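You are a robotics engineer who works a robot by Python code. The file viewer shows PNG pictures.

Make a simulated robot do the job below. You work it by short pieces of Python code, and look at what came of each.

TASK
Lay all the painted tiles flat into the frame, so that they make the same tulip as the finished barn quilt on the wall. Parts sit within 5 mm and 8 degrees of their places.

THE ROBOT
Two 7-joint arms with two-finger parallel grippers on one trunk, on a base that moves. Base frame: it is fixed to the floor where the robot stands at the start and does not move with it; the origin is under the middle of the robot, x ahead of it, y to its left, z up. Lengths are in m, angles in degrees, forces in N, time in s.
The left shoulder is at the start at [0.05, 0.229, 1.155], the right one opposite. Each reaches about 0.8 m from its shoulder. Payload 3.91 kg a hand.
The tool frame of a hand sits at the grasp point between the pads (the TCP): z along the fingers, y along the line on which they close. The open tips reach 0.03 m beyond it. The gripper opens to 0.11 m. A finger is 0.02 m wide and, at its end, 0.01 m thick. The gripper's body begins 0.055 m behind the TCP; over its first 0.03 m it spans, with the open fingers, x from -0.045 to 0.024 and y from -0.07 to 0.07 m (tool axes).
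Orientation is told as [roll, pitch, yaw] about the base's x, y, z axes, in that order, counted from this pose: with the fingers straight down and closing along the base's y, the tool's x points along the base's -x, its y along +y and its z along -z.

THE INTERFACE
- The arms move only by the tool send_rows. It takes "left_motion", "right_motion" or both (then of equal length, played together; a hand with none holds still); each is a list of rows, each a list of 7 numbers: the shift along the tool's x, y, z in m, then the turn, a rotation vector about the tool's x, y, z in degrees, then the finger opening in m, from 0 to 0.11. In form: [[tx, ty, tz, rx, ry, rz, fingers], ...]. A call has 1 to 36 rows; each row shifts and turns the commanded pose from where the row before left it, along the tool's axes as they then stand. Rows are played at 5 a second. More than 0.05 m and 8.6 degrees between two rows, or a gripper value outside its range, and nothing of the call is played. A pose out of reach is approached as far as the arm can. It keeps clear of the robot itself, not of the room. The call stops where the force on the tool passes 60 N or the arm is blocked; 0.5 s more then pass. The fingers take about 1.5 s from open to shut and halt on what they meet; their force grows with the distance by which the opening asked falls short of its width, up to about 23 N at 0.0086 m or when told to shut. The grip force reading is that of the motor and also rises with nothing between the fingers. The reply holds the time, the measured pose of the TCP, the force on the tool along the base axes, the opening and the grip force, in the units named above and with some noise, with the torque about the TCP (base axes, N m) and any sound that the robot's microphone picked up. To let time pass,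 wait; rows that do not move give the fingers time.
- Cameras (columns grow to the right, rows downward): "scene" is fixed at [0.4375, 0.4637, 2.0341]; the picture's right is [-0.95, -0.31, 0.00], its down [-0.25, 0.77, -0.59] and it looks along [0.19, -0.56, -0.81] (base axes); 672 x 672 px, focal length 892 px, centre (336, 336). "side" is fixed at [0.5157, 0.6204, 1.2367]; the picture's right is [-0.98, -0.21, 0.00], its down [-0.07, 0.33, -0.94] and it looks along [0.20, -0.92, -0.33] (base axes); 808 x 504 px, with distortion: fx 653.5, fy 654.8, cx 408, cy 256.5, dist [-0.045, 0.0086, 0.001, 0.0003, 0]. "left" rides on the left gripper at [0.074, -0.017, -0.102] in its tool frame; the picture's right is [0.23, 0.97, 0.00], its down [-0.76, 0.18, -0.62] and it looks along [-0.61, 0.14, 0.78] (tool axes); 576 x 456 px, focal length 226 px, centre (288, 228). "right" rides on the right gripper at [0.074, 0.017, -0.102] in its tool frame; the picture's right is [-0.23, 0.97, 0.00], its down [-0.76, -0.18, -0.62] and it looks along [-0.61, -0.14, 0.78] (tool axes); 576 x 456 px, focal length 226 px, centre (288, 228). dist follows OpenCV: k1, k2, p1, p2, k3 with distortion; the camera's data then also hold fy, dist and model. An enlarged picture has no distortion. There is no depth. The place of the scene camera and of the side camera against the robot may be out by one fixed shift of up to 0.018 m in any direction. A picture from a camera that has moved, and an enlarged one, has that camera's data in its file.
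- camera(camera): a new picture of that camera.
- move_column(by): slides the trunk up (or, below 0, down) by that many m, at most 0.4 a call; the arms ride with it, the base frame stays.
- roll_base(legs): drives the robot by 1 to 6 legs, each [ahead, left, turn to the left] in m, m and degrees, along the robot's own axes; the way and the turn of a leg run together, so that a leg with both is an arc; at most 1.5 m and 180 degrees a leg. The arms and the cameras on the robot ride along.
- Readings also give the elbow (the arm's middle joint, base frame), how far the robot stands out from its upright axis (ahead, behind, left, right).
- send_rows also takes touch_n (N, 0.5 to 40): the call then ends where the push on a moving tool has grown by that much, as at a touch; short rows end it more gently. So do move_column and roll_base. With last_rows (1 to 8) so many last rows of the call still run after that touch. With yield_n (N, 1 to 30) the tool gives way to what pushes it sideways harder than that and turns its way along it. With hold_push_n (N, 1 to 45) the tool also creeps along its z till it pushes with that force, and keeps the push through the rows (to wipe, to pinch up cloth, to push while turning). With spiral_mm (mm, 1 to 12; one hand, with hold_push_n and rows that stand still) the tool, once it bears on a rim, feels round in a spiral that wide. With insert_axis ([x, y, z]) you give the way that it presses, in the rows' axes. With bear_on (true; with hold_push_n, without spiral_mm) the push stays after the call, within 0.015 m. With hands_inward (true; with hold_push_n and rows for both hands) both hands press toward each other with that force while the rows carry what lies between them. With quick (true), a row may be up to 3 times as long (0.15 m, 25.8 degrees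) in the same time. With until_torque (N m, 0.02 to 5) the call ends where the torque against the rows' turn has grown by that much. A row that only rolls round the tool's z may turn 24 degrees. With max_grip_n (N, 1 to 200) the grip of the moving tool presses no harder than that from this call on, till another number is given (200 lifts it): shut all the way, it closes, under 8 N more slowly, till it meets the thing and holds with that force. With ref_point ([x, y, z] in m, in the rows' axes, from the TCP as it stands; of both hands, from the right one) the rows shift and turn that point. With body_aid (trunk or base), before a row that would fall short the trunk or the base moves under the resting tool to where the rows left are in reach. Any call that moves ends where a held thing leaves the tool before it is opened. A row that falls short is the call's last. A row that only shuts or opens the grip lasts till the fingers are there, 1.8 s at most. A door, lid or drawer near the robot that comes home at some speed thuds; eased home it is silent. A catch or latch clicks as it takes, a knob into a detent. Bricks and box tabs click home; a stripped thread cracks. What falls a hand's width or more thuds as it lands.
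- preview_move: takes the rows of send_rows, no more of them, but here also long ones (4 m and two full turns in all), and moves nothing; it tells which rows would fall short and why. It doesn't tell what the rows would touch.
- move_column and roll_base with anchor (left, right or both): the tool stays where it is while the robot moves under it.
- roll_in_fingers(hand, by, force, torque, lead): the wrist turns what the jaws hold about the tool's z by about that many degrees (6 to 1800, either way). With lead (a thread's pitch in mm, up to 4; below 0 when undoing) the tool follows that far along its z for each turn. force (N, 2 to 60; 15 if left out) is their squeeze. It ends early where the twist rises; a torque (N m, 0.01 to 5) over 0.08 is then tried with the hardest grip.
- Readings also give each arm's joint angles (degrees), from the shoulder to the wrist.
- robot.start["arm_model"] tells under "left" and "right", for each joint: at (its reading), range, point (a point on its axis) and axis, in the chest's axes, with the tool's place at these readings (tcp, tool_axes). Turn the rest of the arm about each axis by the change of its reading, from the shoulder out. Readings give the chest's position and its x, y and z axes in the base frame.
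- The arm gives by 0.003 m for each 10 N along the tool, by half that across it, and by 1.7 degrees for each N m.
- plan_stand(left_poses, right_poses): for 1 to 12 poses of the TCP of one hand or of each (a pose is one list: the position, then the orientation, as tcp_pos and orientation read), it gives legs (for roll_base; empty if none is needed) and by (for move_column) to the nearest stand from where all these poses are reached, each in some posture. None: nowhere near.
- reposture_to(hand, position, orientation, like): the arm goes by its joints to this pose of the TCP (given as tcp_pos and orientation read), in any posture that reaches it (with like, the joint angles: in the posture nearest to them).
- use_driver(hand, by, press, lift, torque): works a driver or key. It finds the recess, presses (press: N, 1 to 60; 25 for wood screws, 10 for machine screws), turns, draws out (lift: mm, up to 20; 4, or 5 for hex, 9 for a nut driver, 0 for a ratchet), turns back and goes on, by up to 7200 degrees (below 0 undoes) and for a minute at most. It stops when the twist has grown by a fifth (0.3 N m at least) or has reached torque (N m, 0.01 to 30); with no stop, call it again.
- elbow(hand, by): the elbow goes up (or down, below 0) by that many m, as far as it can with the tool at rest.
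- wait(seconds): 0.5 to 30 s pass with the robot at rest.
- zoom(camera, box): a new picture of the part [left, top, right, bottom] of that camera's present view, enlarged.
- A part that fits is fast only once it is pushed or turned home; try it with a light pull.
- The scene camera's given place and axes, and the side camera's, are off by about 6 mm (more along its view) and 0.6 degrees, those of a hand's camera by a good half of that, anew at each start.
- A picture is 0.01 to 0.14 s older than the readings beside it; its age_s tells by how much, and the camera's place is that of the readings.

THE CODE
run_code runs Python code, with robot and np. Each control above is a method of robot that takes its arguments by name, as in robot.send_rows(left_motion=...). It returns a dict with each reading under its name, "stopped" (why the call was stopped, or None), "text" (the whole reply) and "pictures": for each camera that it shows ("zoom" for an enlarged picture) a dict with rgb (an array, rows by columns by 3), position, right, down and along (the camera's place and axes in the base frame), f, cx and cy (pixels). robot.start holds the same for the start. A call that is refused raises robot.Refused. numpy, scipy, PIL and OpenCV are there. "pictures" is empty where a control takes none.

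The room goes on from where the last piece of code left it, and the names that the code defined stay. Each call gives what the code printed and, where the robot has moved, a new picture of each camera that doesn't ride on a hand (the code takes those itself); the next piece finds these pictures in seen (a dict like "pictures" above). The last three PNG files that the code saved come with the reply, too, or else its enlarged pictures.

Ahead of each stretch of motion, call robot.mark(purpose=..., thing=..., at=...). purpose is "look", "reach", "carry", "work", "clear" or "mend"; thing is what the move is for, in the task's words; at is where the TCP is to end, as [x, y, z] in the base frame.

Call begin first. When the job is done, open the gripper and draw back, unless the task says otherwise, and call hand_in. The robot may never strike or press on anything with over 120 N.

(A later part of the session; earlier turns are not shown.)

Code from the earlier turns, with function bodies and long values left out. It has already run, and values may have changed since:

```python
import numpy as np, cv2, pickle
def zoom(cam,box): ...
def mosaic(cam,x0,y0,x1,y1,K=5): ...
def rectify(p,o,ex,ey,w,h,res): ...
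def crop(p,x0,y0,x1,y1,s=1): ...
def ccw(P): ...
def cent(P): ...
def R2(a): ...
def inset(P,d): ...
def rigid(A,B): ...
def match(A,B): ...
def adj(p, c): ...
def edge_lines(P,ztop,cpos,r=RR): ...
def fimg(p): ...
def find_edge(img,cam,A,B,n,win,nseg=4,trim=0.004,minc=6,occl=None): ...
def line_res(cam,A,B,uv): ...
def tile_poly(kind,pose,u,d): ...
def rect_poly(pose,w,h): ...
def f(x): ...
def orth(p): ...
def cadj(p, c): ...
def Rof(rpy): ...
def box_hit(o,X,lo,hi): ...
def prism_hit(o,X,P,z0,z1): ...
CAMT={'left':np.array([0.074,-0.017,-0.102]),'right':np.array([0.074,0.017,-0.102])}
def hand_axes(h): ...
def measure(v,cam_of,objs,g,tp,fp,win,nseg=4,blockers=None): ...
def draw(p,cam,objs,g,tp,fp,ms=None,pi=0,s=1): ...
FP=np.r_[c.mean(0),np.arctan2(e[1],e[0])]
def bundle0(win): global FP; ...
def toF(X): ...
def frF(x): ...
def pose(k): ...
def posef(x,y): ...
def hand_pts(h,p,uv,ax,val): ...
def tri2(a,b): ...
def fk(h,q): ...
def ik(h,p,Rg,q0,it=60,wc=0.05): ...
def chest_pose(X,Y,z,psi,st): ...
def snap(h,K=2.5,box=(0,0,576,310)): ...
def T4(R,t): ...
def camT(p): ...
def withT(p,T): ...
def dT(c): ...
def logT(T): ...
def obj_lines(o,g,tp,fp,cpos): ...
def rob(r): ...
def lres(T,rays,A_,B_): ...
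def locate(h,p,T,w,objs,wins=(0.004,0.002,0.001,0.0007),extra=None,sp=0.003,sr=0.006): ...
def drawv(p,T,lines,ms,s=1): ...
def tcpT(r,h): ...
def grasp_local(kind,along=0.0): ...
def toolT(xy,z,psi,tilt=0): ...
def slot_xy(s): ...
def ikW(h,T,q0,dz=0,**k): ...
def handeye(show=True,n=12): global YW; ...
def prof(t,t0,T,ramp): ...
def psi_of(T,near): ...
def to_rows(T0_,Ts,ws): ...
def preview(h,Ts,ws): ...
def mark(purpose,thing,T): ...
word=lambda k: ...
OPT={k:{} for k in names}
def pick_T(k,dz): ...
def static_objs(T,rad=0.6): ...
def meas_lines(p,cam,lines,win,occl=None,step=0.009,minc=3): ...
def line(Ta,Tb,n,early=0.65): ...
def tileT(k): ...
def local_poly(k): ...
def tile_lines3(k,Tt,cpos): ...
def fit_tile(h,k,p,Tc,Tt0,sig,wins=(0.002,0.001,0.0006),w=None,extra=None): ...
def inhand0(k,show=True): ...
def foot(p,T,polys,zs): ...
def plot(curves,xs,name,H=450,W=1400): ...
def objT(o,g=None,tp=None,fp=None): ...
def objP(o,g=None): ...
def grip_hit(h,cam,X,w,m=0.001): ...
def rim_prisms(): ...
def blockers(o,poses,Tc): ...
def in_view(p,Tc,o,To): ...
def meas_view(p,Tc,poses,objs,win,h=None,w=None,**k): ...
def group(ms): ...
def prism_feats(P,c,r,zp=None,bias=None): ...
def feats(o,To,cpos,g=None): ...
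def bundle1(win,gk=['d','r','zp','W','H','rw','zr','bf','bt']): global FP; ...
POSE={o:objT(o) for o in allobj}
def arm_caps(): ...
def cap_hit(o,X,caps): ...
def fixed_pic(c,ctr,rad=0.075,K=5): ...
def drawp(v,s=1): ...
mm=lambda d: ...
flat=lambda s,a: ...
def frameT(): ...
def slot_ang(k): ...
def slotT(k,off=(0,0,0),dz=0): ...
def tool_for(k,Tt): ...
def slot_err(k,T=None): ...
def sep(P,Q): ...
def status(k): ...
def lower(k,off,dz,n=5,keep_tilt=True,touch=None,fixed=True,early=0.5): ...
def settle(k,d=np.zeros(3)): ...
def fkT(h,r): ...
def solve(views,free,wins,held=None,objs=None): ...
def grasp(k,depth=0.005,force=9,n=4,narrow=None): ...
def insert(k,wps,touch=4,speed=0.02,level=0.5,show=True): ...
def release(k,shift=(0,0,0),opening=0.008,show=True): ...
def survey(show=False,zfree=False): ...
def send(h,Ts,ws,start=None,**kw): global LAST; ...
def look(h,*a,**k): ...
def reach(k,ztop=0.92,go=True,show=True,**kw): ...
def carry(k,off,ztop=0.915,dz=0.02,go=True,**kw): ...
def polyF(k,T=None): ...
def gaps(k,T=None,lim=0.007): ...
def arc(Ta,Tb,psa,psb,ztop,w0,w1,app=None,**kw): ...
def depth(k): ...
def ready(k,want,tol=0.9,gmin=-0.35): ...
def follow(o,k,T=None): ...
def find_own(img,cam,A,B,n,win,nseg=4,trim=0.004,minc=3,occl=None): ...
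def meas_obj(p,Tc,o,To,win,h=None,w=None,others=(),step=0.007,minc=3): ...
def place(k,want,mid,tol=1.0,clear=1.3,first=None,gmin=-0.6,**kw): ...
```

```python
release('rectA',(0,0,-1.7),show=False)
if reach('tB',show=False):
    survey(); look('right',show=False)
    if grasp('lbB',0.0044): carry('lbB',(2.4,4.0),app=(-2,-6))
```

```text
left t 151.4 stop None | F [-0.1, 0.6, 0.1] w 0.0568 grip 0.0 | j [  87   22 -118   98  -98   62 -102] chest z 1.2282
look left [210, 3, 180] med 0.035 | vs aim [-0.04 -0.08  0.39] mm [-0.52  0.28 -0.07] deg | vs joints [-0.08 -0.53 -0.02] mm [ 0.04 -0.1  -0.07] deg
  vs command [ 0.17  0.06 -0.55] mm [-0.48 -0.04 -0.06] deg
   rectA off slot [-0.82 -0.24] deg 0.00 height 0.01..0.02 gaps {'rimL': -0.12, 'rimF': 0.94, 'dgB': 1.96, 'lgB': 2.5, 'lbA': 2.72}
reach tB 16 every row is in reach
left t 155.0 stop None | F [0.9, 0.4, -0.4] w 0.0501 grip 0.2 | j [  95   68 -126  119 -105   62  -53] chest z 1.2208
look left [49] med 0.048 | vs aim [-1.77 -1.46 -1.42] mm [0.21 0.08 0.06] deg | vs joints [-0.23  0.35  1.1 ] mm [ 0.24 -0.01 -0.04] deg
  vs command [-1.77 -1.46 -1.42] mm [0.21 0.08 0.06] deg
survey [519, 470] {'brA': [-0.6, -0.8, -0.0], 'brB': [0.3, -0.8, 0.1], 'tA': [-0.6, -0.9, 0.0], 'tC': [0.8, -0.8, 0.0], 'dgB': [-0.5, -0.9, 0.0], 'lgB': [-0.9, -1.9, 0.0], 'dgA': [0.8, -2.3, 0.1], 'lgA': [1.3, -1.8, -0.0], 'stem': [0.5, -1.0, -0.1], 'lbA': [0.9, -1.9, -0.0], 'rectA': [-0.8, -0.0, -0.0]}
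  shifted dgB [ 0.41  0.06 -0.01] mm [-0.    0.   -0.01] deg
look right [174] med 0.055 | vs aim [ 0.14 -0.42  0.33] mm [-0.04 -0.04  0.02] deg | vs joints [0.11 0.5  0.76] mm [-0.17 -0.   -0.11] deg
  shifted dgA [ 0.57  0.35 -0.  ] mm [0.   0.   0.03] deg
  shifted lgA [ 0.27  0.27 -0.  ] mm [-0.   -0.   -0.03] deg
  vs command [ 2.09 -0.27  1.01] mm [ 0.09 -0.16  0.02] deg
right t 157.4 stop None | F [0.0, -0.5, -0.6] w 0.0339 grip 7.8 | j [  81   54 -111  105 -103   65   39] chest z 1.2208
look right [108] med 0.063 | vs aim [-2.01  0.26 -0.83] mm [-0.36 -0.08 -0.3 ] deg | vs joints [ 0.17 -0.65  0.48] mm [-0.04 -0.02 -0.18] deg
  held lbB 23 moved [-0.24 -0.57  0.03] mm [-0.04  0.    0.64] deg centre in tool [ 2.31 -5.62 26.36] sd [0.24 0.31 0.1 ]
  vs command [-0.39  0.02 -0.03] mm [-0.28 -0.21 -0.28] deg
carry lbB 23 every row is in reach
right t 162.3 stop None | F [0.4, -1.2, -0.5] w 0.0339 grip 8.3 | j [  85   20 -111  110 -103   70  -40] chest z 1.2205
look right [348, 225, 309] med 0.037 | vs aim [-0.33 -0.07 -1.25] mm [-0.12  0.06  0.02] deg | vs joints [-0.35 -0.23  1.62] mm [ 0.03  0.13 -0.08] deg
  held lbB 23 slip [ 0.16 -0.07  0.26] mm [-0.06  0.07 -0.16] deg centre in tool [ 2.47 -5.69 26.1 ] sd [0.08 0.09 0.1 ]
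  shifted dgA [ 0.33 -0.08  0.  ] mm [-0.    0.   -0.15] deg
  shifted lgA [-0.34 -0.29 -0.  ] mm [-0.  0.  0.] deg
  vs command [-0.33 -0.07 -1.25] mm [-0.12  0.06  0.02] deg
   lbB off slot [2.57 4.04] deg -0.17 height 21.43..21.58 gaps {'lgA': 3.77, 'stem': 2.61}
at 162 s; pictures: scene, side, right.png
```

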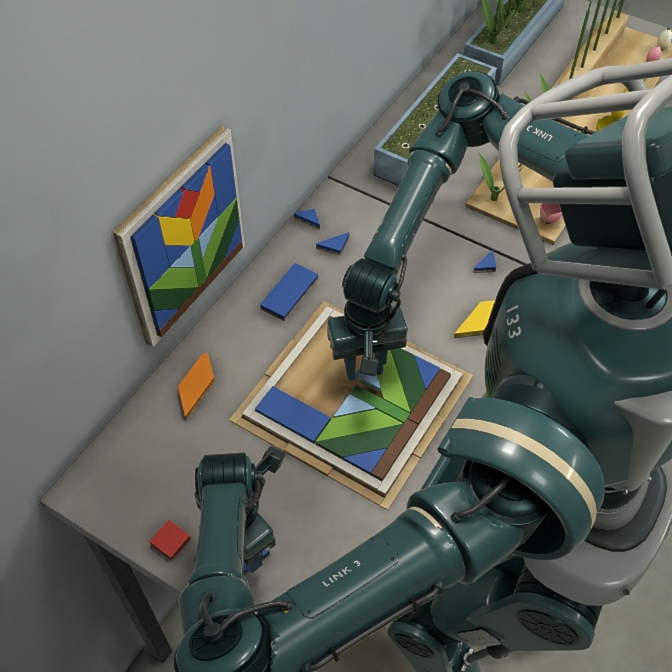

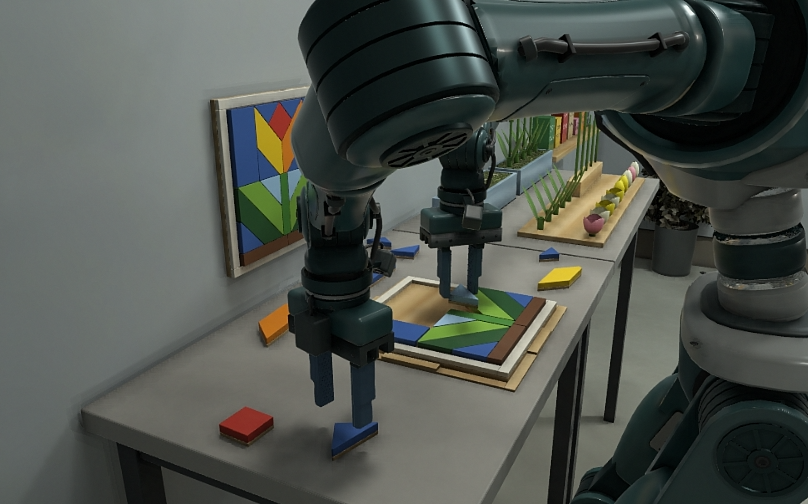

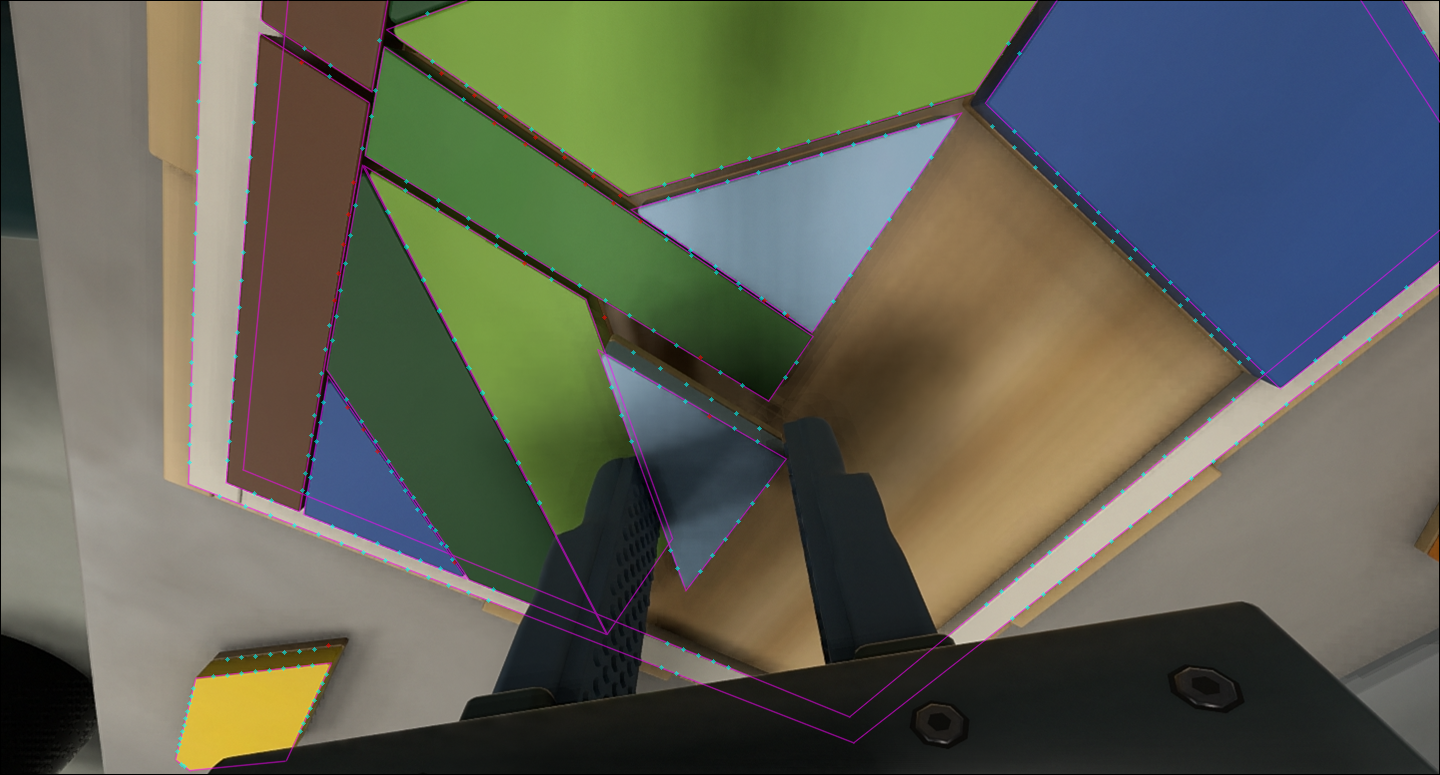

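```python
if place('lbB',(0.8,-1.9),(0.5,1.6),tol=1.5,show=False):
    if reach('rectB',show=False):
        survey()
        if grasp('rectB',0.0055): carry('rectB',(-4.5,-0.6),app=(6,0))
```

```text
right t 163.9 stop None | F [-0.3, 0.4, -1.1] w 0.0339 grip 8.3 | j [  83   19 -113  109 -106   69  -39] chest z 1.2205
look right [295, 228, 323] med 0.045 | vs aim [0.14 1.18 0.44] mm [-0.12  0.04  0.24] deg | vs joints [-0.25  0.31  1.03] mm [ 0.    0.15 -0.1 ] deg
  held lbB 17 slip [-0.07  0.21  0.05] mm [ 0.11  0.06 -0.21] deg centre in tool [ 2.27 -5.78 26.05] sd [0.08 0.12 0.12]
  shifted stem [-0.39 -0.09 -0.  ] mm [-0.    0.    0.19] deg
  vs command [-0.11  1.15 -0.57] mm [-0.22  0.09  0.25] deg
   lbB off slot [-0.03 -1.09] deg -0.45 height 4.75..4.86 gaps {'lgA': 1.76, 'stem': 0.29}
  ready True
right t 164.5 stop None | F [0.4, -0.2, 1.2] w 0.0419 grip 0.1 | j [  83   18 -113  109 -105   69  -40] chest z 1.2205
look right [305, 227, 331] med 0.042 | vs aim [1.14 0.47 0.63] mm [ 0.39  0.05 -0.1 ] deg | vs joints [-0.18  1.19  0.98] mm [0.09 0.1  0.11] deg
  shifted dgA [-0.19 -0.91  0.  ] mm [-0.    0.   -0.14] deg
  shifted lbB [0.61 0.3  0.  ] mm [-0.   -0.    0.65] deg
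  vs command [1.06 1.4  0.17] mm [0.22 0.13 0.1 ] deg
   lbB off slot [ 0.29 -1.69] deg 0.20 height -0.00..-0.00 gaps {'lgA': 1.28, 'stem': 0.95}
reach rectB 13 every row is in reach
right t 167.6 stop None | F [0.2, 0.0, -0.2] w 0.065 grip 0.0 | j [  82   20 -105   65  -90   71  -44] chest z 1.2197
look right [119] med 0.024 | vs aim [1.4  0.95 0.1 ] mm [0.16 0.06 0.18] deg | vs joints [-0.05  0.23  1.3 ] mm [ 0.25  0.15 -0.01] deg
  vs command [1.4  0.95 0.1 ] mm [0.16 0.06 0.18] deg
survey [538, 485] {'brA': [-0.6, -0.8, -0.0], 'brB': [0.3, -0.8, 0.1], 'tA': [-0.6, -0.9, 0.0], 'tC': [0.8, -0.8, 0.0], 'dgB': [-0.4, -1.0, 0.0], 'lgB': [-0.9, -1.9, 0.0], 'dgA': [0.9, -2.2, 0.1], 'lgA': [1.3, -1.8, -0.0], 'stem': [0.1, -1.1, -0.0], 'lbA': [0.7, -1.9, -0.1], 'rectA': [-0.8, -0.0, -0.0], 'lbB': [0.3, -1.9, 0.2]}
  shifted dgA [-0.71  0.63 -0.  ] mm [0.   0.   0.33] deg
right t 169.9 stop None | F [0.0, -0.1, 0.0] w 0.049 grip 8.6 | j [  80   20 -106   63  -90   69  -46] chest z 1.2197
look right [95] med 0.020 | vs aim [-1.44 -0.48 -1.11] mm [ 0.12  0.09 -0.34] deg | vs joints [0.22 0.34 1.34] mm [ 0.19  0.18 -0.04] deg
  held rectB 34 moved [ 0.73  0.23 -0.03] mm [-0.01 -0.02  0.32] deg centre in tool [ 1.17 -0.2  25.64] sd [0.16 0.19 0.1 ]
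  vs command [-0.3   0.23 -1.03] mm [ 0.25  0.15 -0.2 ] deg
carry rectB 19 every row is in reach
right t 173.9 stop None | F [0.0, -0.4, -0.4] w 0.049 grip 8.0 | j [  86   27 -111  102  -99   68 -102] chest z 1.2171
look right [162, 184, 218] med 0.034 | vs aim [-0.75  0.68 -0.71] mm [ 0.12 -0.11  0.08] deg | vs joints [-0.18  0.05 -1.62] mm [-0.01  0.15 -0.01] deg
  held rectB 33 slip [-0.17 -0.37  0.18] mm [ 0.11 -0.11  0.07] deg centre in tool [ 1.54 -0.03 25.46] sd [0.07 0.07 0.07]
  vs command [-0.75  0.68 -0.71] mm [ 0.12 -0.11  0.08] deg
   rectB off slot [-5.25 -0.23] deg -0.01 height 20.58..21.20 gaps {'rimR': 5.94, 'rimF': 0.92, 'dgA': 6.46, 'lgA': 2.28, 'lbB': 2.33}
at 174 s; pictures: scene, side, right.png
```

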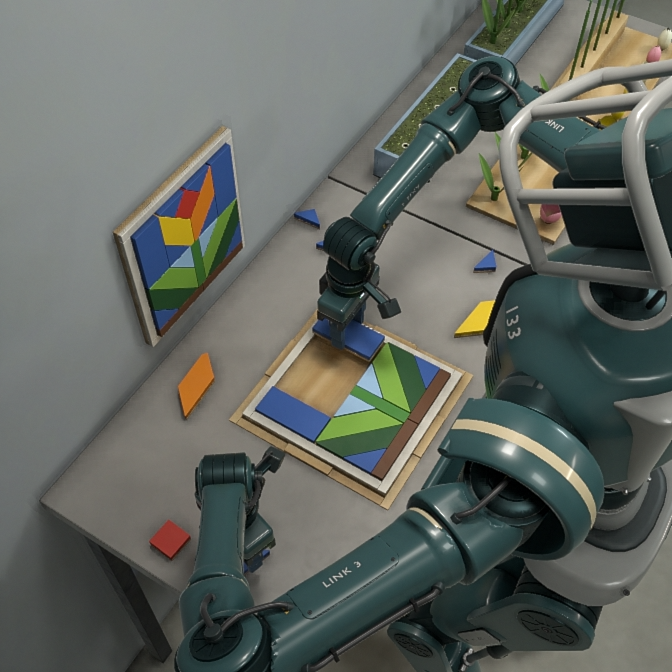

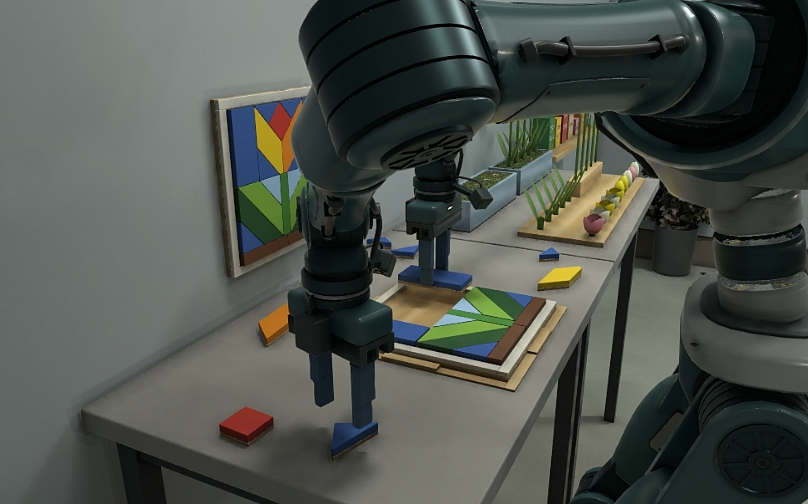

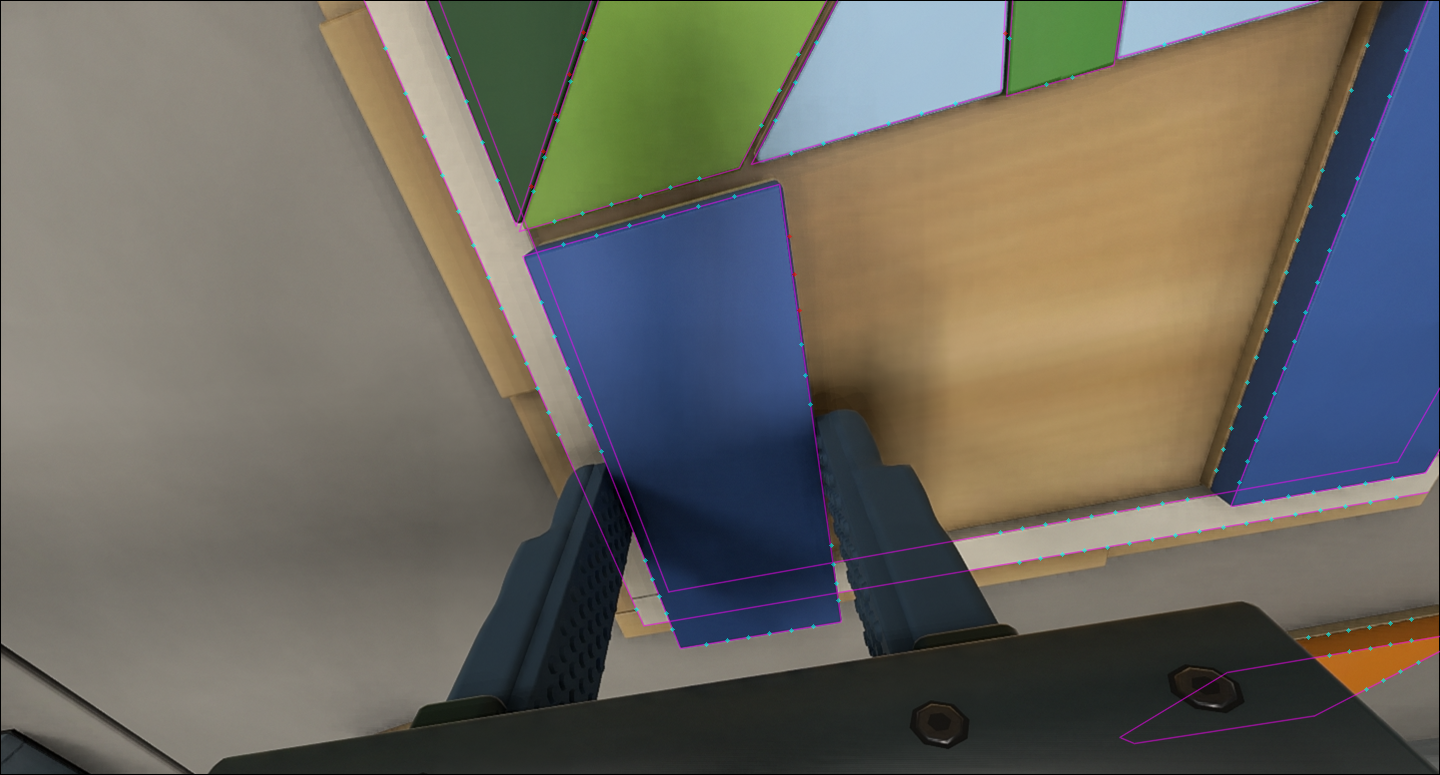

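```python
POSE['dgA']=slotT('dgA',(0.0007,-0.0013,0))
insert('rectB',[(-3.6,-0.9,0,13),(-2.0,-1.2,0,5),(0.8,-1.0,0,0.5)],level=0.8);
```

```text
right t 175.8 stop None | F [-0.3, 0.1, 0.1] w 0.049 grip 8.3 | j [  84   28 -112  101 -100   66 -102] chest z 1.2171
look right [142, 190, 250] med 0.027 | vs aim [0.71 0.13 0.11] mm [-0.23  0.12  0.09] deg | vs joints [ 0.37  0.56 -0.81] mm [-0.02  0.19  0.01] deg
  held rectB 33 slip [ 0.04 -0.06  0.09] mm [-0.02  0.09  0.07] deg centre in tool [ 1.61 -0.07 25.37] sd [0.06 0.1  0.07]
  vs command [ 0.09  0.64 -0.47] mm [-0.14  0.04  0.15] deg
   rectB off slot [ 0.61 -1.82] deg -0.02 height 0.27..0.71 gaps {'rimR': 0.07, 'rimF': 2.51, 'dgA': 0.53, 'lgA': 0.65, 'lbB': 1.62}
at 176 s; pictures: scene, side, right.png
```

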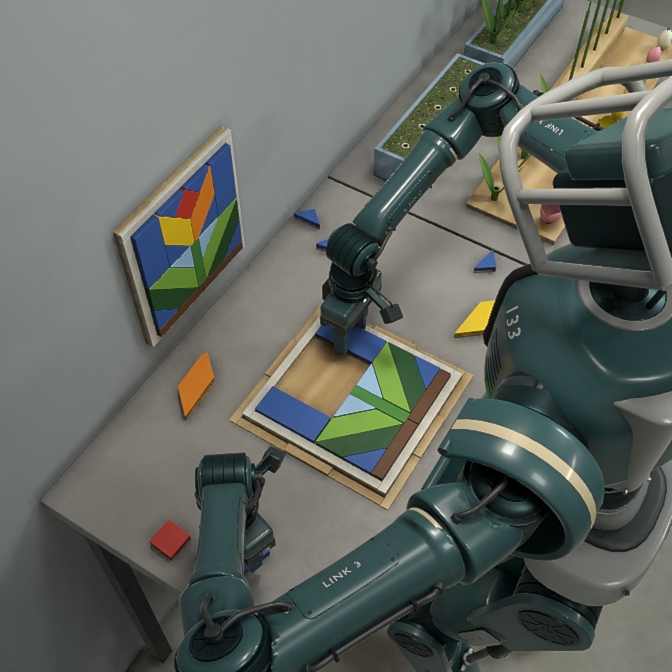

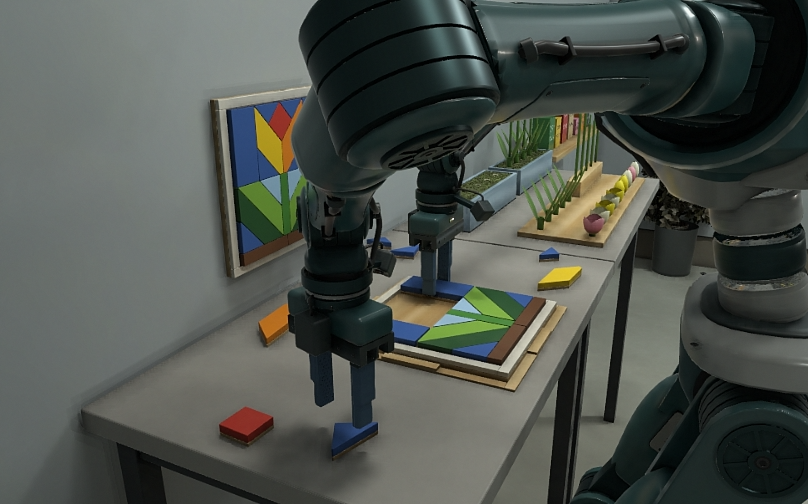

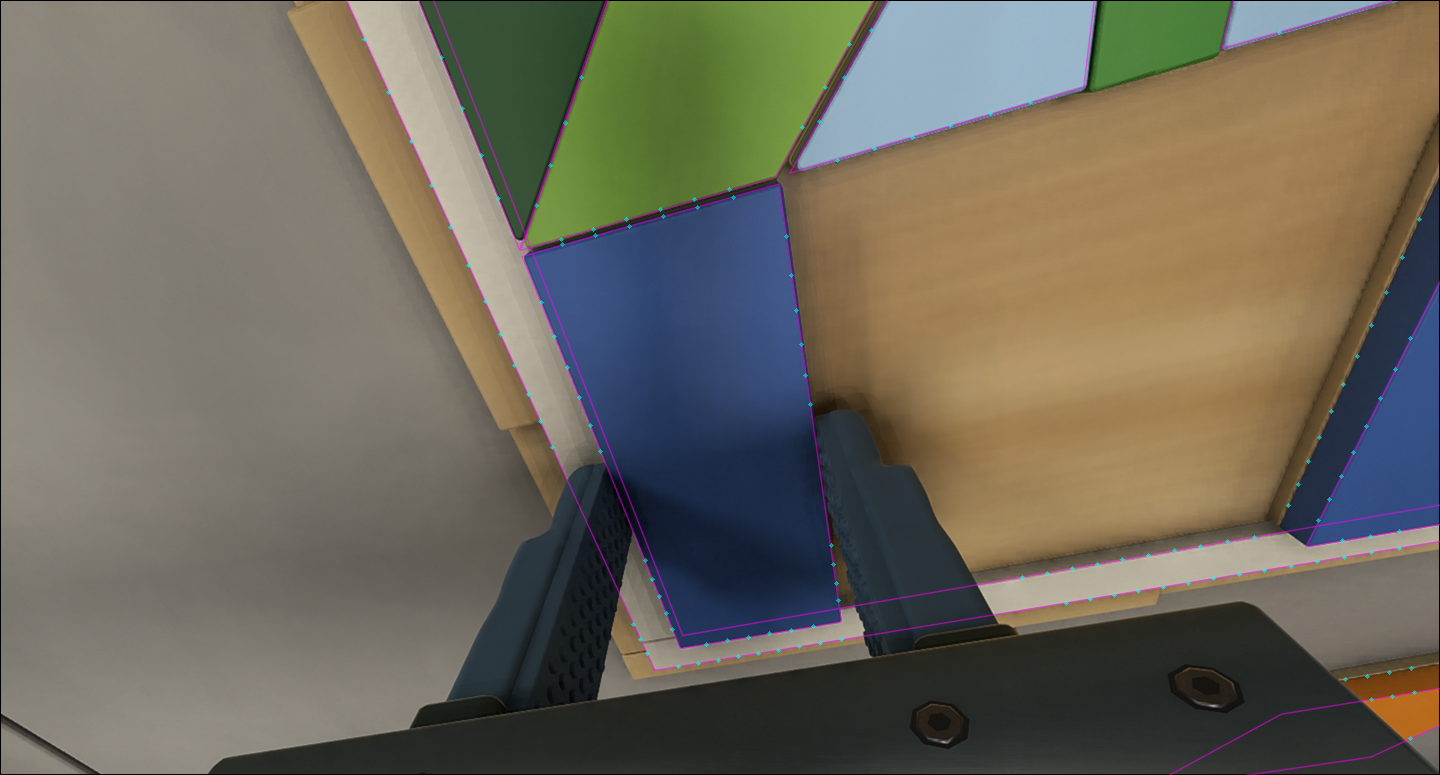

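```python
release('rectB',show=False)
if reach('tD',show=False):
    survey()
    if grasp('tD',0.0044): carry('tD',(3.5,2.6),app=(-5,-5))
```

```text
right t 176.4 stop None | F [0.9, -0.7, -0.5] w 0.0569 grip 0.1 | j [  84   28 -112  101 -100   66 -102] chest z 1.2171
look right [147, 194, 253] med 0.023 | vs aim [-0.3  -0.24  0.41] mm [-0.03 -0.03 -0.03] deg | vs joints [-0.53  0.37 -1.03] mm [-0.05  0.07 -0.03] deg
  vs command [-0.22  0.27  0.04] mm [-0.14  0.    0.09] deg
   rectB off slot [ 0.65 -1.62] deg -0.06 height -0.01..-0.00 gaps {'rimR': -0.01, 'rimF': 2.29, 'dgA': 0.64, 'lgA': 0.81, 'lbB': 1.6}
reach tD 22 every row is in reach
right t 181.1 stop None | F [-0.5, -0.2, -0.3] w 0.0507 grip 0.0 | j [  83   38 -106   73  -90   68  -20] chest z 1.2198
look right [84] med 0.091 | vs aim [-0.31  0.69  0.13] mm [-0.02 -0.21 -0.36] deg | vs joints [-0.65  1.67 -1.68] mm [0.14 0.02 0.1 ] deg
  vs command [-0.31  0.69  0.13] mm [-0.02 -0.21 -0.36] deg
survey [572, 501] {'brA': [-0.6, -0.8, -0.0], 'brB': [0.3, -0.8, 0.1], 'tA': [-0.6, -0.9, 0.0], 'tC': [0.8, -0.8, 0.0], 'dgB': [-0.3, -1.0, 0.0], 'lgB': [-0.9, -1.9, 0.0], 'dgA': [0.8, -1.1, 0.1], 'lgA': [1.4, -1.7, -0.0], 'stem': [0.1, -1.1, -0.0], 'lbA': [0.8, -1.9, -0.1], 'rectA': [-0.7, -0.0, -0.0], 'lbB': [0.3, -1.9, 0.2], 'rectB': [0.6, -1.6, -0.1]}
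  shifted dgB [ 0.13  0.32 -0.01] mm [-0.    0.   -0.03] deg
right t 183.2 stop None | F [-0.2, -0.4, -0.1] w 0.0342 grip 5.7 | j [  80   38 -107   72  -91   66  -20] chest z 1.2198
look right [46] med 0.045 | vs aim [-1.47 -1.08  0.66] mm [-0.11  0.13  0.2 ] deg | vs joints [-0.85  0.51 -0.05] mm [ 0.21 -0.01  0.07] deg
  held tD 20 moved [-0.71 -0.72  0.03] mm [-0.01  0.05 -0.97] deg centre in tool [ 1.43  5.8  24.92] sd [0.18 0.18 0.1 ]
  vs command [-1.79 -0.52  0.77] mm [-0.12 -0.04 -0.09] deg
carry tD 16 every row is in reach
right t 186.8 stop None | F [0.5, 0.5, -0.5] w 0.0338 grip 9.3 | j [  82    7 -108   96 -100   72   46] chest z 1.2199
look right [271, 244, 274] med 0.043 | vs aim [-0.27  0.59  0.13] mm [ 0.07 -0.17 -0.1 ] deg | vs joints [ 0.74  0.42 -0.32] mm [-0.06 -0.12 -0.02] deg
  held tD 21 slip [-0.17  0.05  0.  ] mm [-0.14  0.08  0.08] deg centre in tool [ 1.59  5.72 24.92] sd [0.08 0.11 0.14]
  shifted dgB [-0.44  0.19  0.  ] mm [0.   0.   0.11] deg
  vs command [-0.27  0.59  0.13] mm [ 0.07 -0.17 -0.1 ] deg
   tD off slot [3.88 2.82] deg 0.16 height 19.70..19.95 gaps {'stem': 4.72, 'lbA': 5.37, 'rectA': 5.3}
at 187 s; pictures: scene, side, right.png
```

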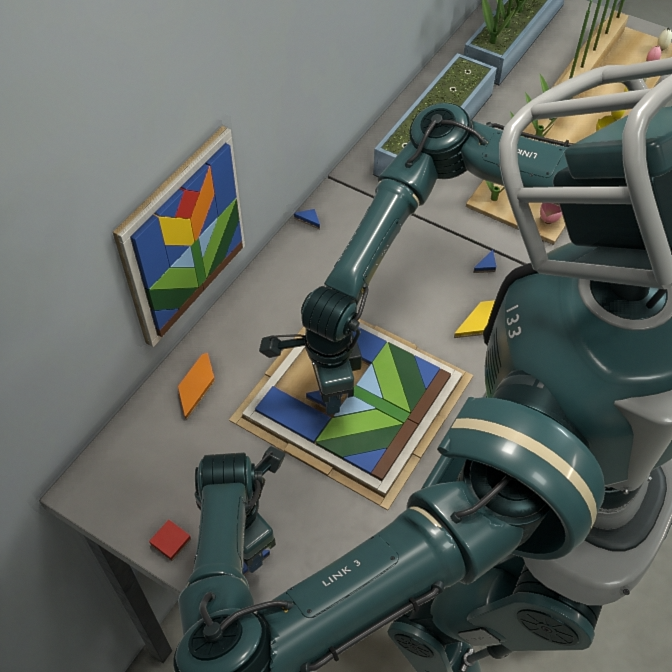

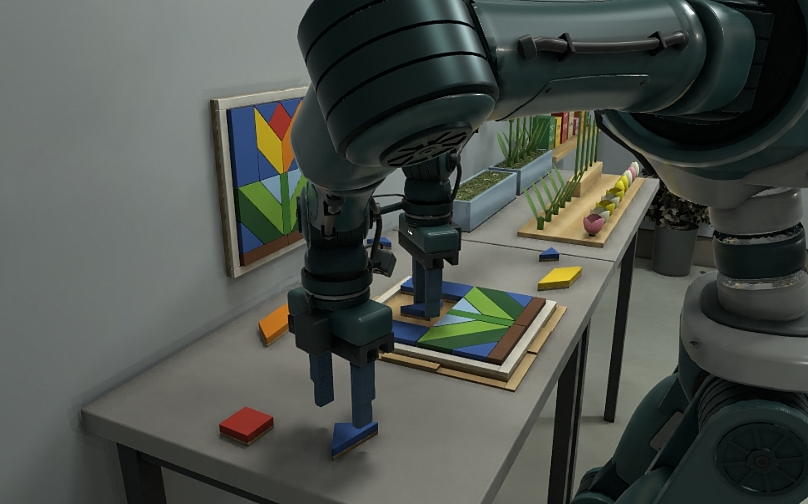

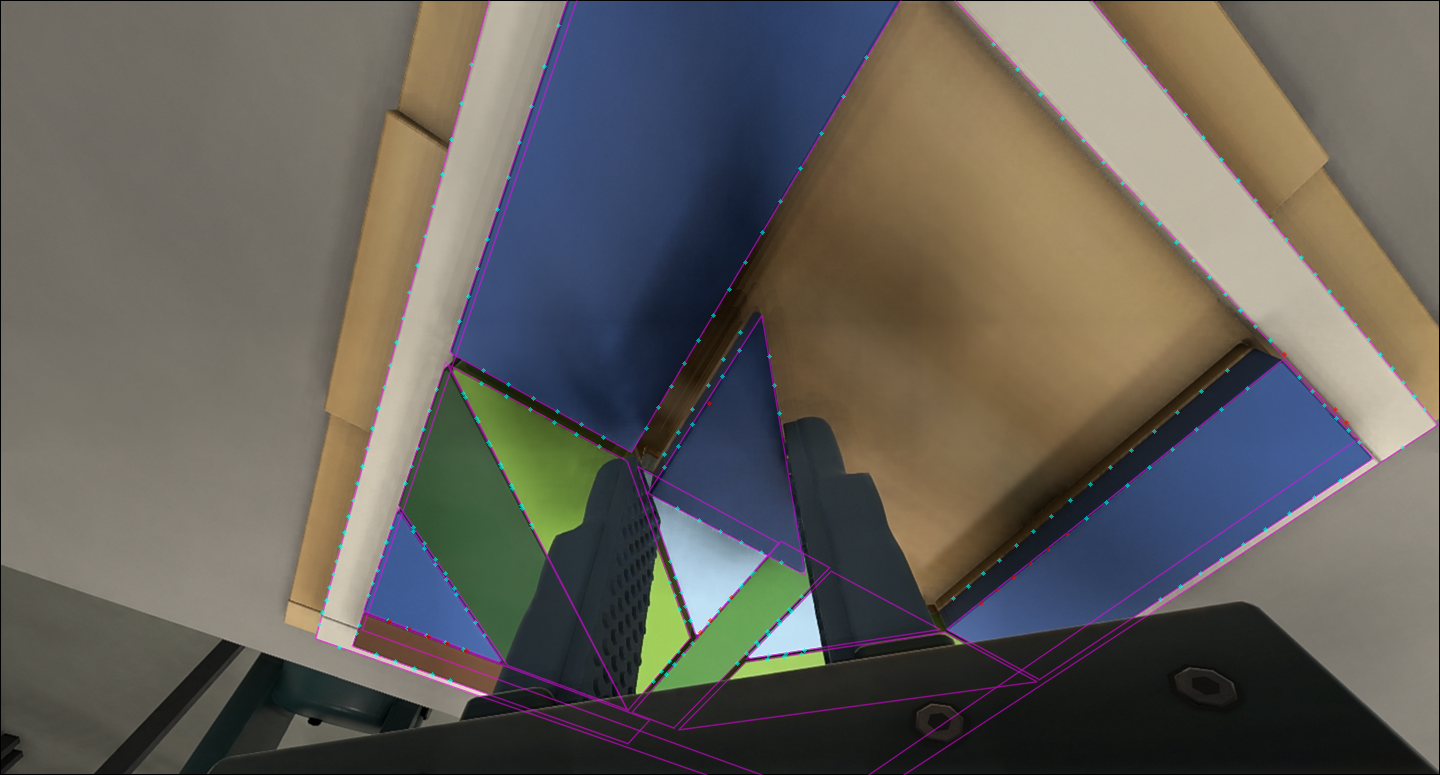

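```python
if place('tD',(-1.0,-2.0),(1.3,1.3),tol=1.3,show=False):
    if reach('yel',ztop=0.905,show=False):
        survey(); look('left',show=False)
        if grasp('tB',0.0044): carry('tB',(-3.5,2.6),app=(5,-5))
```

```text
right t 188.3 stop None | F [0.5, 0.5, -0.7] w 0.0338 grip 8.4 | j [  81    6 -109   94 -102   72   47] chest z 1.2199
look right [226, 223, 262] med 0.038 | vs aim [-0.29 -0.6   0.28] mm [-0.29 -0.21  0.28] deg | vs joints [-0.95 -0.2   0.5 ] mm [-0.01 -0.22 -0.06] deg
  held tD 19 slip [0.25 0.01 0.07] mm [-0.05  0.12  0.02] deg centre in tool [ 1.41  5.9  24.85] sd [0.13 0.1  0.14]
  shifted lbA [0.03 0.44 0.  ] mm [ 0.   -0.    0.02] deg
  vs command [-0.55 -0.13  0.37] mm [-0.24 -0.35  0.2 ] deg
   tD off slot [-0.77 -2.64] deg -0.27 height 6.11..6.34 gaps {'lgB': 0.51, 'stem': 2.0, 'lbA': 0.39, 'rectA': 0.75}
  ready True
right t 189.3 stop None | F [-0.3, 0.7, 0.1] w 0.042 grip 0.0 | j [  81    6 -109   94 -102   72   47] chest z 1.2199
look right [226, 224, 267] med 0.033 | vs aim [ 0.32 -0.05  0.43] mm [ 0.01 -0.04 -0.02] deg | vs joints [-0.63 -0.24  0.93] mm [-0.   -0.26 -0.09] deg
  shifted tD [ 0.93 -0.95 -0.  ] mm [-0.   -0.    0.32] deg
  vs command [-0.12 -0.15  0.73] mm [-0.18 -0.32  0.14] deg
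   tD off slot [ 0.16 -3.59] deg 0.04 height -0.00..0.00 gaps {'lgB': 0.49, 'stem': 0.99, 'lbA': -0.43, 'rectA': 1.64}
reach yel 15 every row is in reach
right t 192.6 stop None | F [-0.3, 0.4, -0.2] w 0.0573 grip 0.0 | j [  84   71 -125  140 -124   67   -7] chest z 1.2212
look right [38] med 0.034 | vs aim [-0.88  0.52  1.4 ] mm [-0.29  0.19  0.01] deg | vs joints [-0.34  0.09 -0.3 ] mm [-0.06  0.01 -0.26] deg
  vs command [-0.88  0.52  1.4 ] mm [-0.29  0.19  0.01] deg
survey [587, 517] {'brA': [-0.6, -0.8, -0.0], 'brB': [0.3, -0.8, 0.1], 'tA': [-0.7, -0.8, 0.0], 'tC': [0.8, -0.8, 0.0], 'dgB': [-0.5, -0.8, 0.0], 'lgB': [-0.9, -1.9, 0.0], 'dgA': [0.7, -1.1, 0.0], 'lgA': [1.4, -1.7, -0.0], 'stem': [0.1, -1.1, -0.0], 'lbA': [0.7, -2.4, -0.0], 'rectA': [-0.8, -0.0, -0.0], 'lbB': [0.3, -1.9, 0.2], 'rectB': [0.6, -1.6, -0.1], 'tD': [-0.2, -3.5, 0.2]}
  shifted dgB [ 0.35 -0.16 -0.  ] mm [-0.    0.   -0.09] deg
  shifted tD [-0.36  0.13 -0.  ] mm [-0.    0.    0.12] deg
look left [49] med 0.044 | vs aim [0.73 0.16 0.49] mm [ 0.07 -0.05  0.1 ] deg | vs joints [-0.63  0.12 -0.13] mm [ 0.35 -0.11 -0.05] deg
  vs command [-0.68 -1.01 -0.64] mm [0.24 0.01 0.15] deg
left t 195.0 stop None | F [0.1, -0.4, 0.6] w 0.034 grip 8.1 | j [  91   66 -126  118 -108   60  -51] chest z 1.2171
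look left [43] med 0.024 | vs aim [0.9  1.77 1.29] mm [-0.13 -0.27 -0.31] deg | vs joints [-0.71 -0.28  0.46] mm [ 0.33 -0.08 -0.08] deg
  held tB 22 moved [1.34 1.06 0.02] mm [-0.    0.01  0.54] deg centre in tool [-1.01  5.65 24.31] sd [0.23 0.18 0.1 ]
  vs command [0.35 0.89 0.78] mm [ 0.06 -0.26 -0.19] deg
carry tB 23 every row is in reach
left t 200.0 stop None | F [-0.4, 0.0, -0.6] w 0.034 grip 8.1 | j [  87    3 -113   93  -95   67 -134] chest z 1.2203
look left [390, 25, 378] med 0.029 | vs aim [-0.06  1.   -0.18] mm [-0.05  0.03 -0.12] deg | vs joints [-0.39  0.68  0.44] mm [ 0.05  0.03 -0.11] deg
  held tB 16 slip [-0.03  0.13 -0.26] mm [ 0.07 -0.06 -0.04] deg centre in tool [-0.89  5.72 24.56] sd [0.09 0.1  0.1 ]
  vs command [-0.06  1.   -0.18] mm [-0.05  0.03 -0.12] deg
   tB off slot [-4.32  3.32] deg 0.09 height 19.87..19.98 gaps {'stem': 5.05, 'lbB': 5.74, 'rectB': 5.5}
at 200 s; pictures: scene, side, right.png, left.png
```

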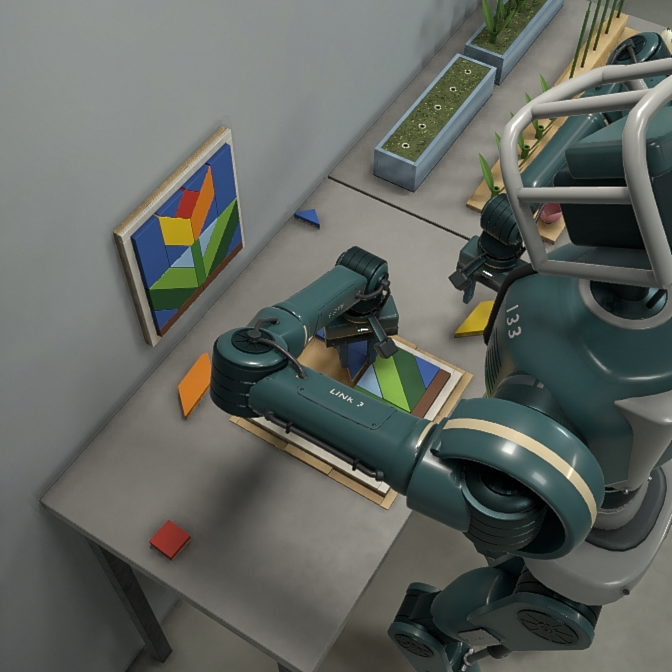

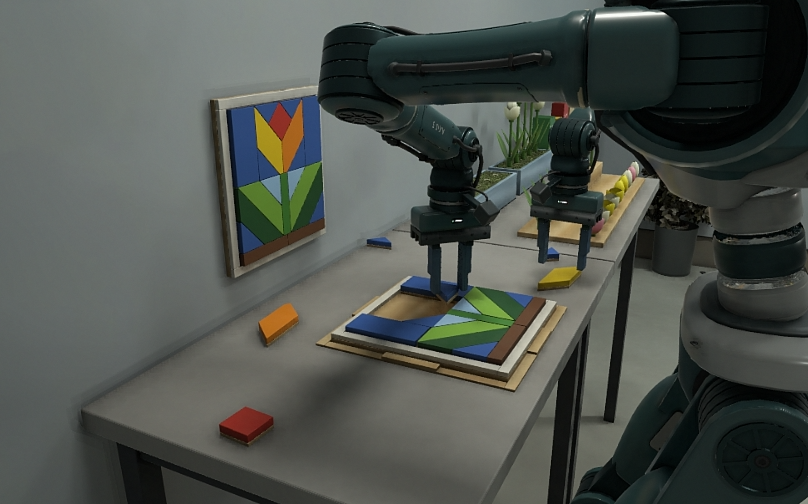

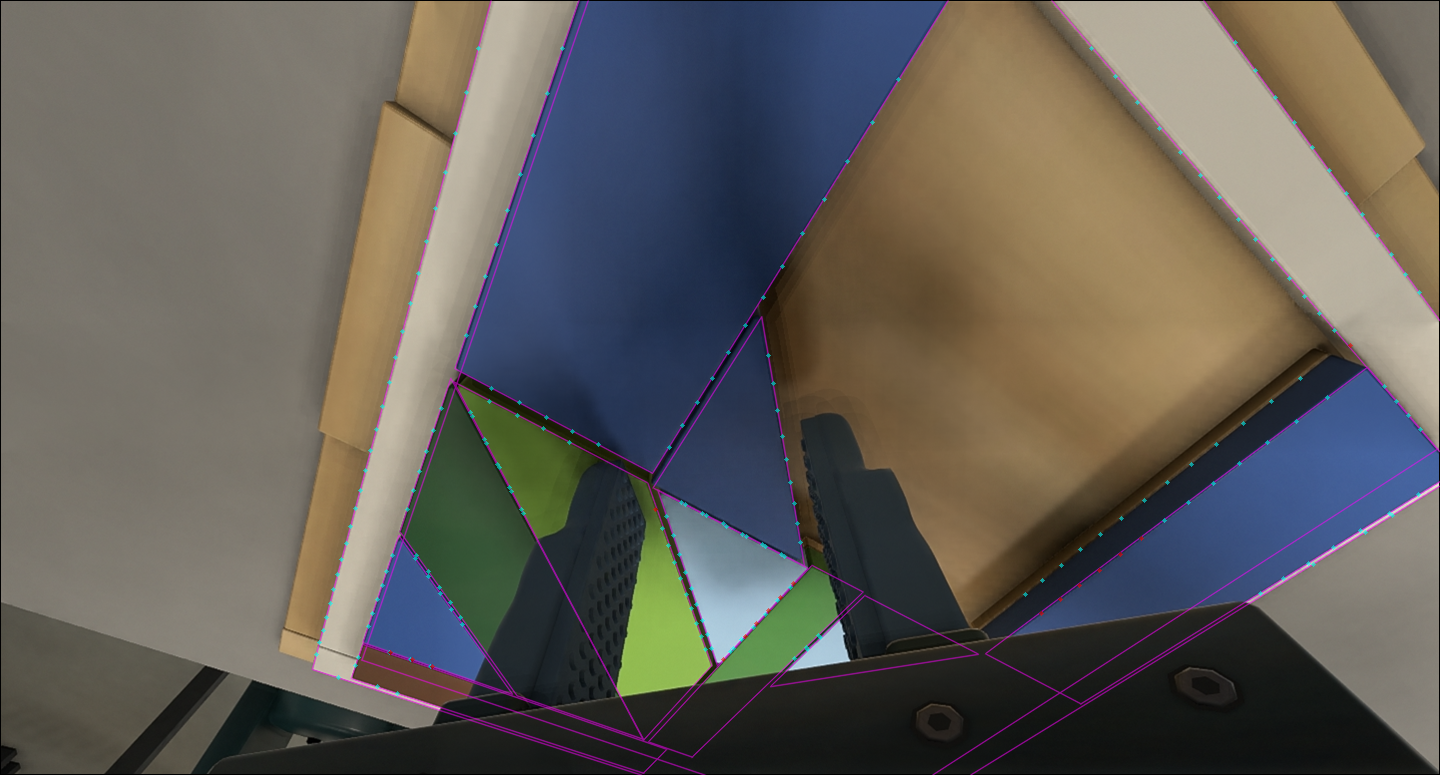

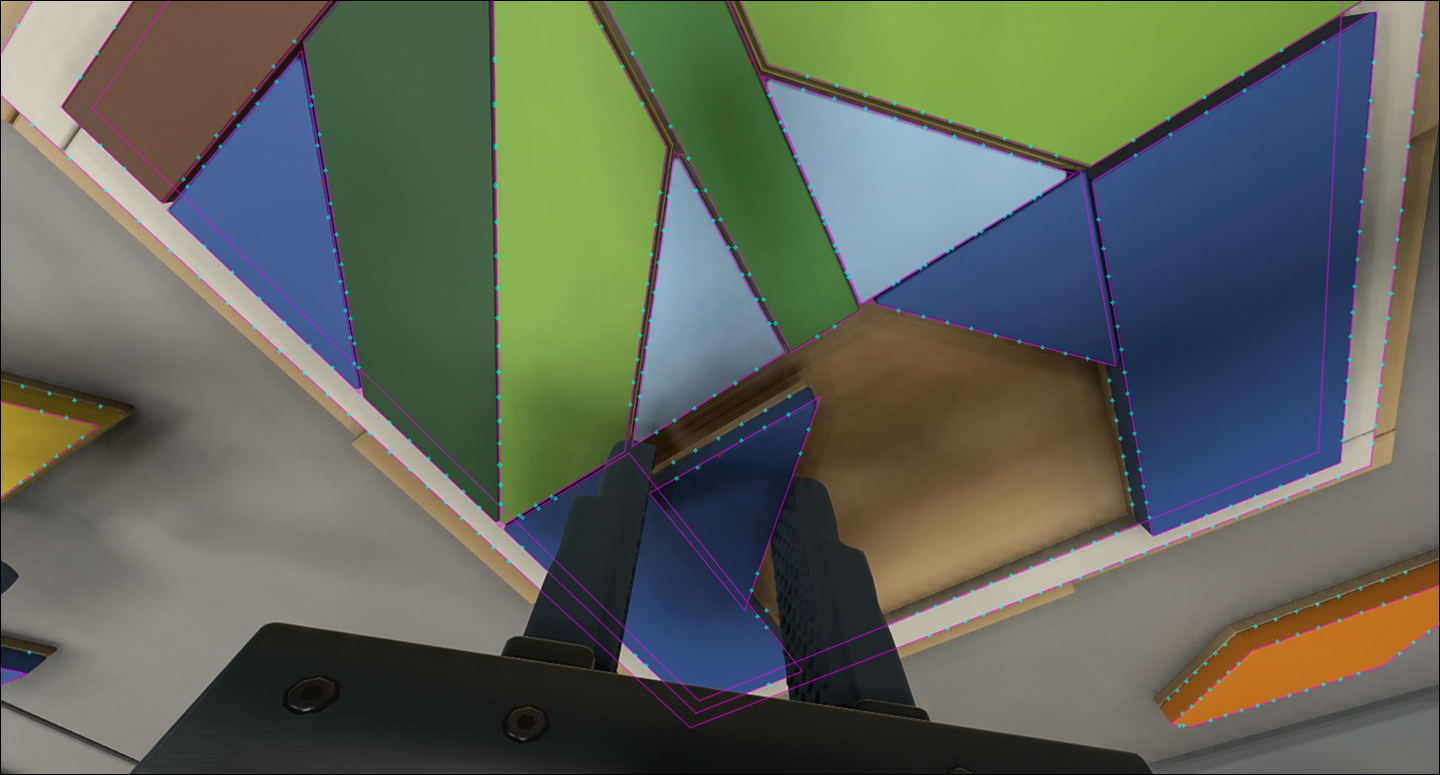

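```python
place('tB',(1.0,-1.8),(-1.3,1.3),tol=1.2,show=False)
T,ps,w=pick_T('ora',0.0); print(toF(T[:3,3]),ps,w)
def hull_clear(T,w):
    """least distance of the hand's outline from the quilt and the wall"""
    pts=[]
    for x0,x1,y,z0,z1 in((-0.027,0.027,0.061,-0.112,-0.055),(-0.046,0,0.028,-0.105,-0.06),(-0.014,0.014,w/2+0.02,-0.07,0.0),(-0.036,0.036,0.036,-0.19,-0.11)):
        pts+=[(x,s*y,z) for x in np.linspace(x0,x1,5) for s in(-1,1) for z in(z0,z1)]
    h='left' if toF(T[:3,3])[0,0]<0 else 'right'; c=CAMT[h]+[0.01,0,-0.008]; pts+=[c+np.array([a,b,0])*0.022 for a in(-1,1) for b in(-1,1)]
    X=np.array(pts)@T[:3,:3].T+T[:3,3]; F=toF(X)
    d=[0.307-F[:,1]]
    for xh,y0 in((0.111,0.2845),(0.125,0.2925)): d.append(np.hypot(np.maximum(np.abs(F[:,0])-xh,0),np.maximum(y0-F[:,1],0)))
    return np.min(d)
for sh in([0,0],[0,-0.008],[-0.01,-0.01],[-0.015,-0.008],[-0.005,-0.012]):
    OPT['ora']={'shift':R2(FP[2])@np.array(sh)}; T,ps,w=pick_T('ora',0.0); print(sh,round(hull_clear(T,0.075),4))
for tilt in(0,6,-6,9,-9):
    OPT['sA']={'tilt':tilt}; T,ps,w=pick_T('sA',0.0); print('sA',tilt,toF(T[:3,3]).round(4),round(hull_clear(T,0.045),4))
```

```text
left t 202.0 stop stopped in row 7 (left hand): the force on the tool changed by as much as was asked; the commanded pose now lies on the row's line, as far along as the tool got | F [0.2, 1.1, 0.7] w 0.034 grip 8.0 | j [  85    2 -114   92  -96   66 -133] chest z 1.2203
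   ["stopped in row 7 (left hand): the force on the tool changed by as much as was asked; the commanded pose now lies on the row's line, as far along as the tool got"]
look left [331, 23, 400] med 0.027 | vs aim [-0.29  1.05  0.71] mm [ 0.04  0.04 -0.06] deg | vs joints [0.13 0.02 0.88] mm [ 0.06  0.02 -0.08] deg
  held tB 15 slip [ 0.11 -0.17  0.02] mm [-0.03 -0.07  0.08] deg centre in tool [-1.09  5.68 24.54] sd [0.13 0.09 0.13]
  vs command [-0.29  1.05  0.71] mm [ 0.04  0.04 -0.06] deg
   tB off slot [ 1.15 -1.07] deg 0.19 height 5.93..6.05 gaps {'lgA': 1.38, 'stem': 2.64, 'lbB': 1.42, 'rectB': 0.0}
  ready False
[[-0.11539002  0.22544642]] 93.6456524551146 0.04138934865046308
[0, 0] 0.0
[0, -0.008] 0.0045
[-0.01, -0.01] 0.0065
[-0.015, -0.008] 0.0045
[-0.005, -0.012] 0.0085
sA 0 [[0.2908 0.2686]] -0.0086
sA 6 [[0.2907 0.2717]] -0.0224
sA -6 [[0.2909 0.2655]] 0.0011
sA 9 [[0.2906 0.2733]] -0.0328
sA -9 [[0.2909 0.2639]] 0.006
at 202 s; pictures: scene, side, 1125_zoom.png, 1126_zoom.png, 1127_zoom.png
```

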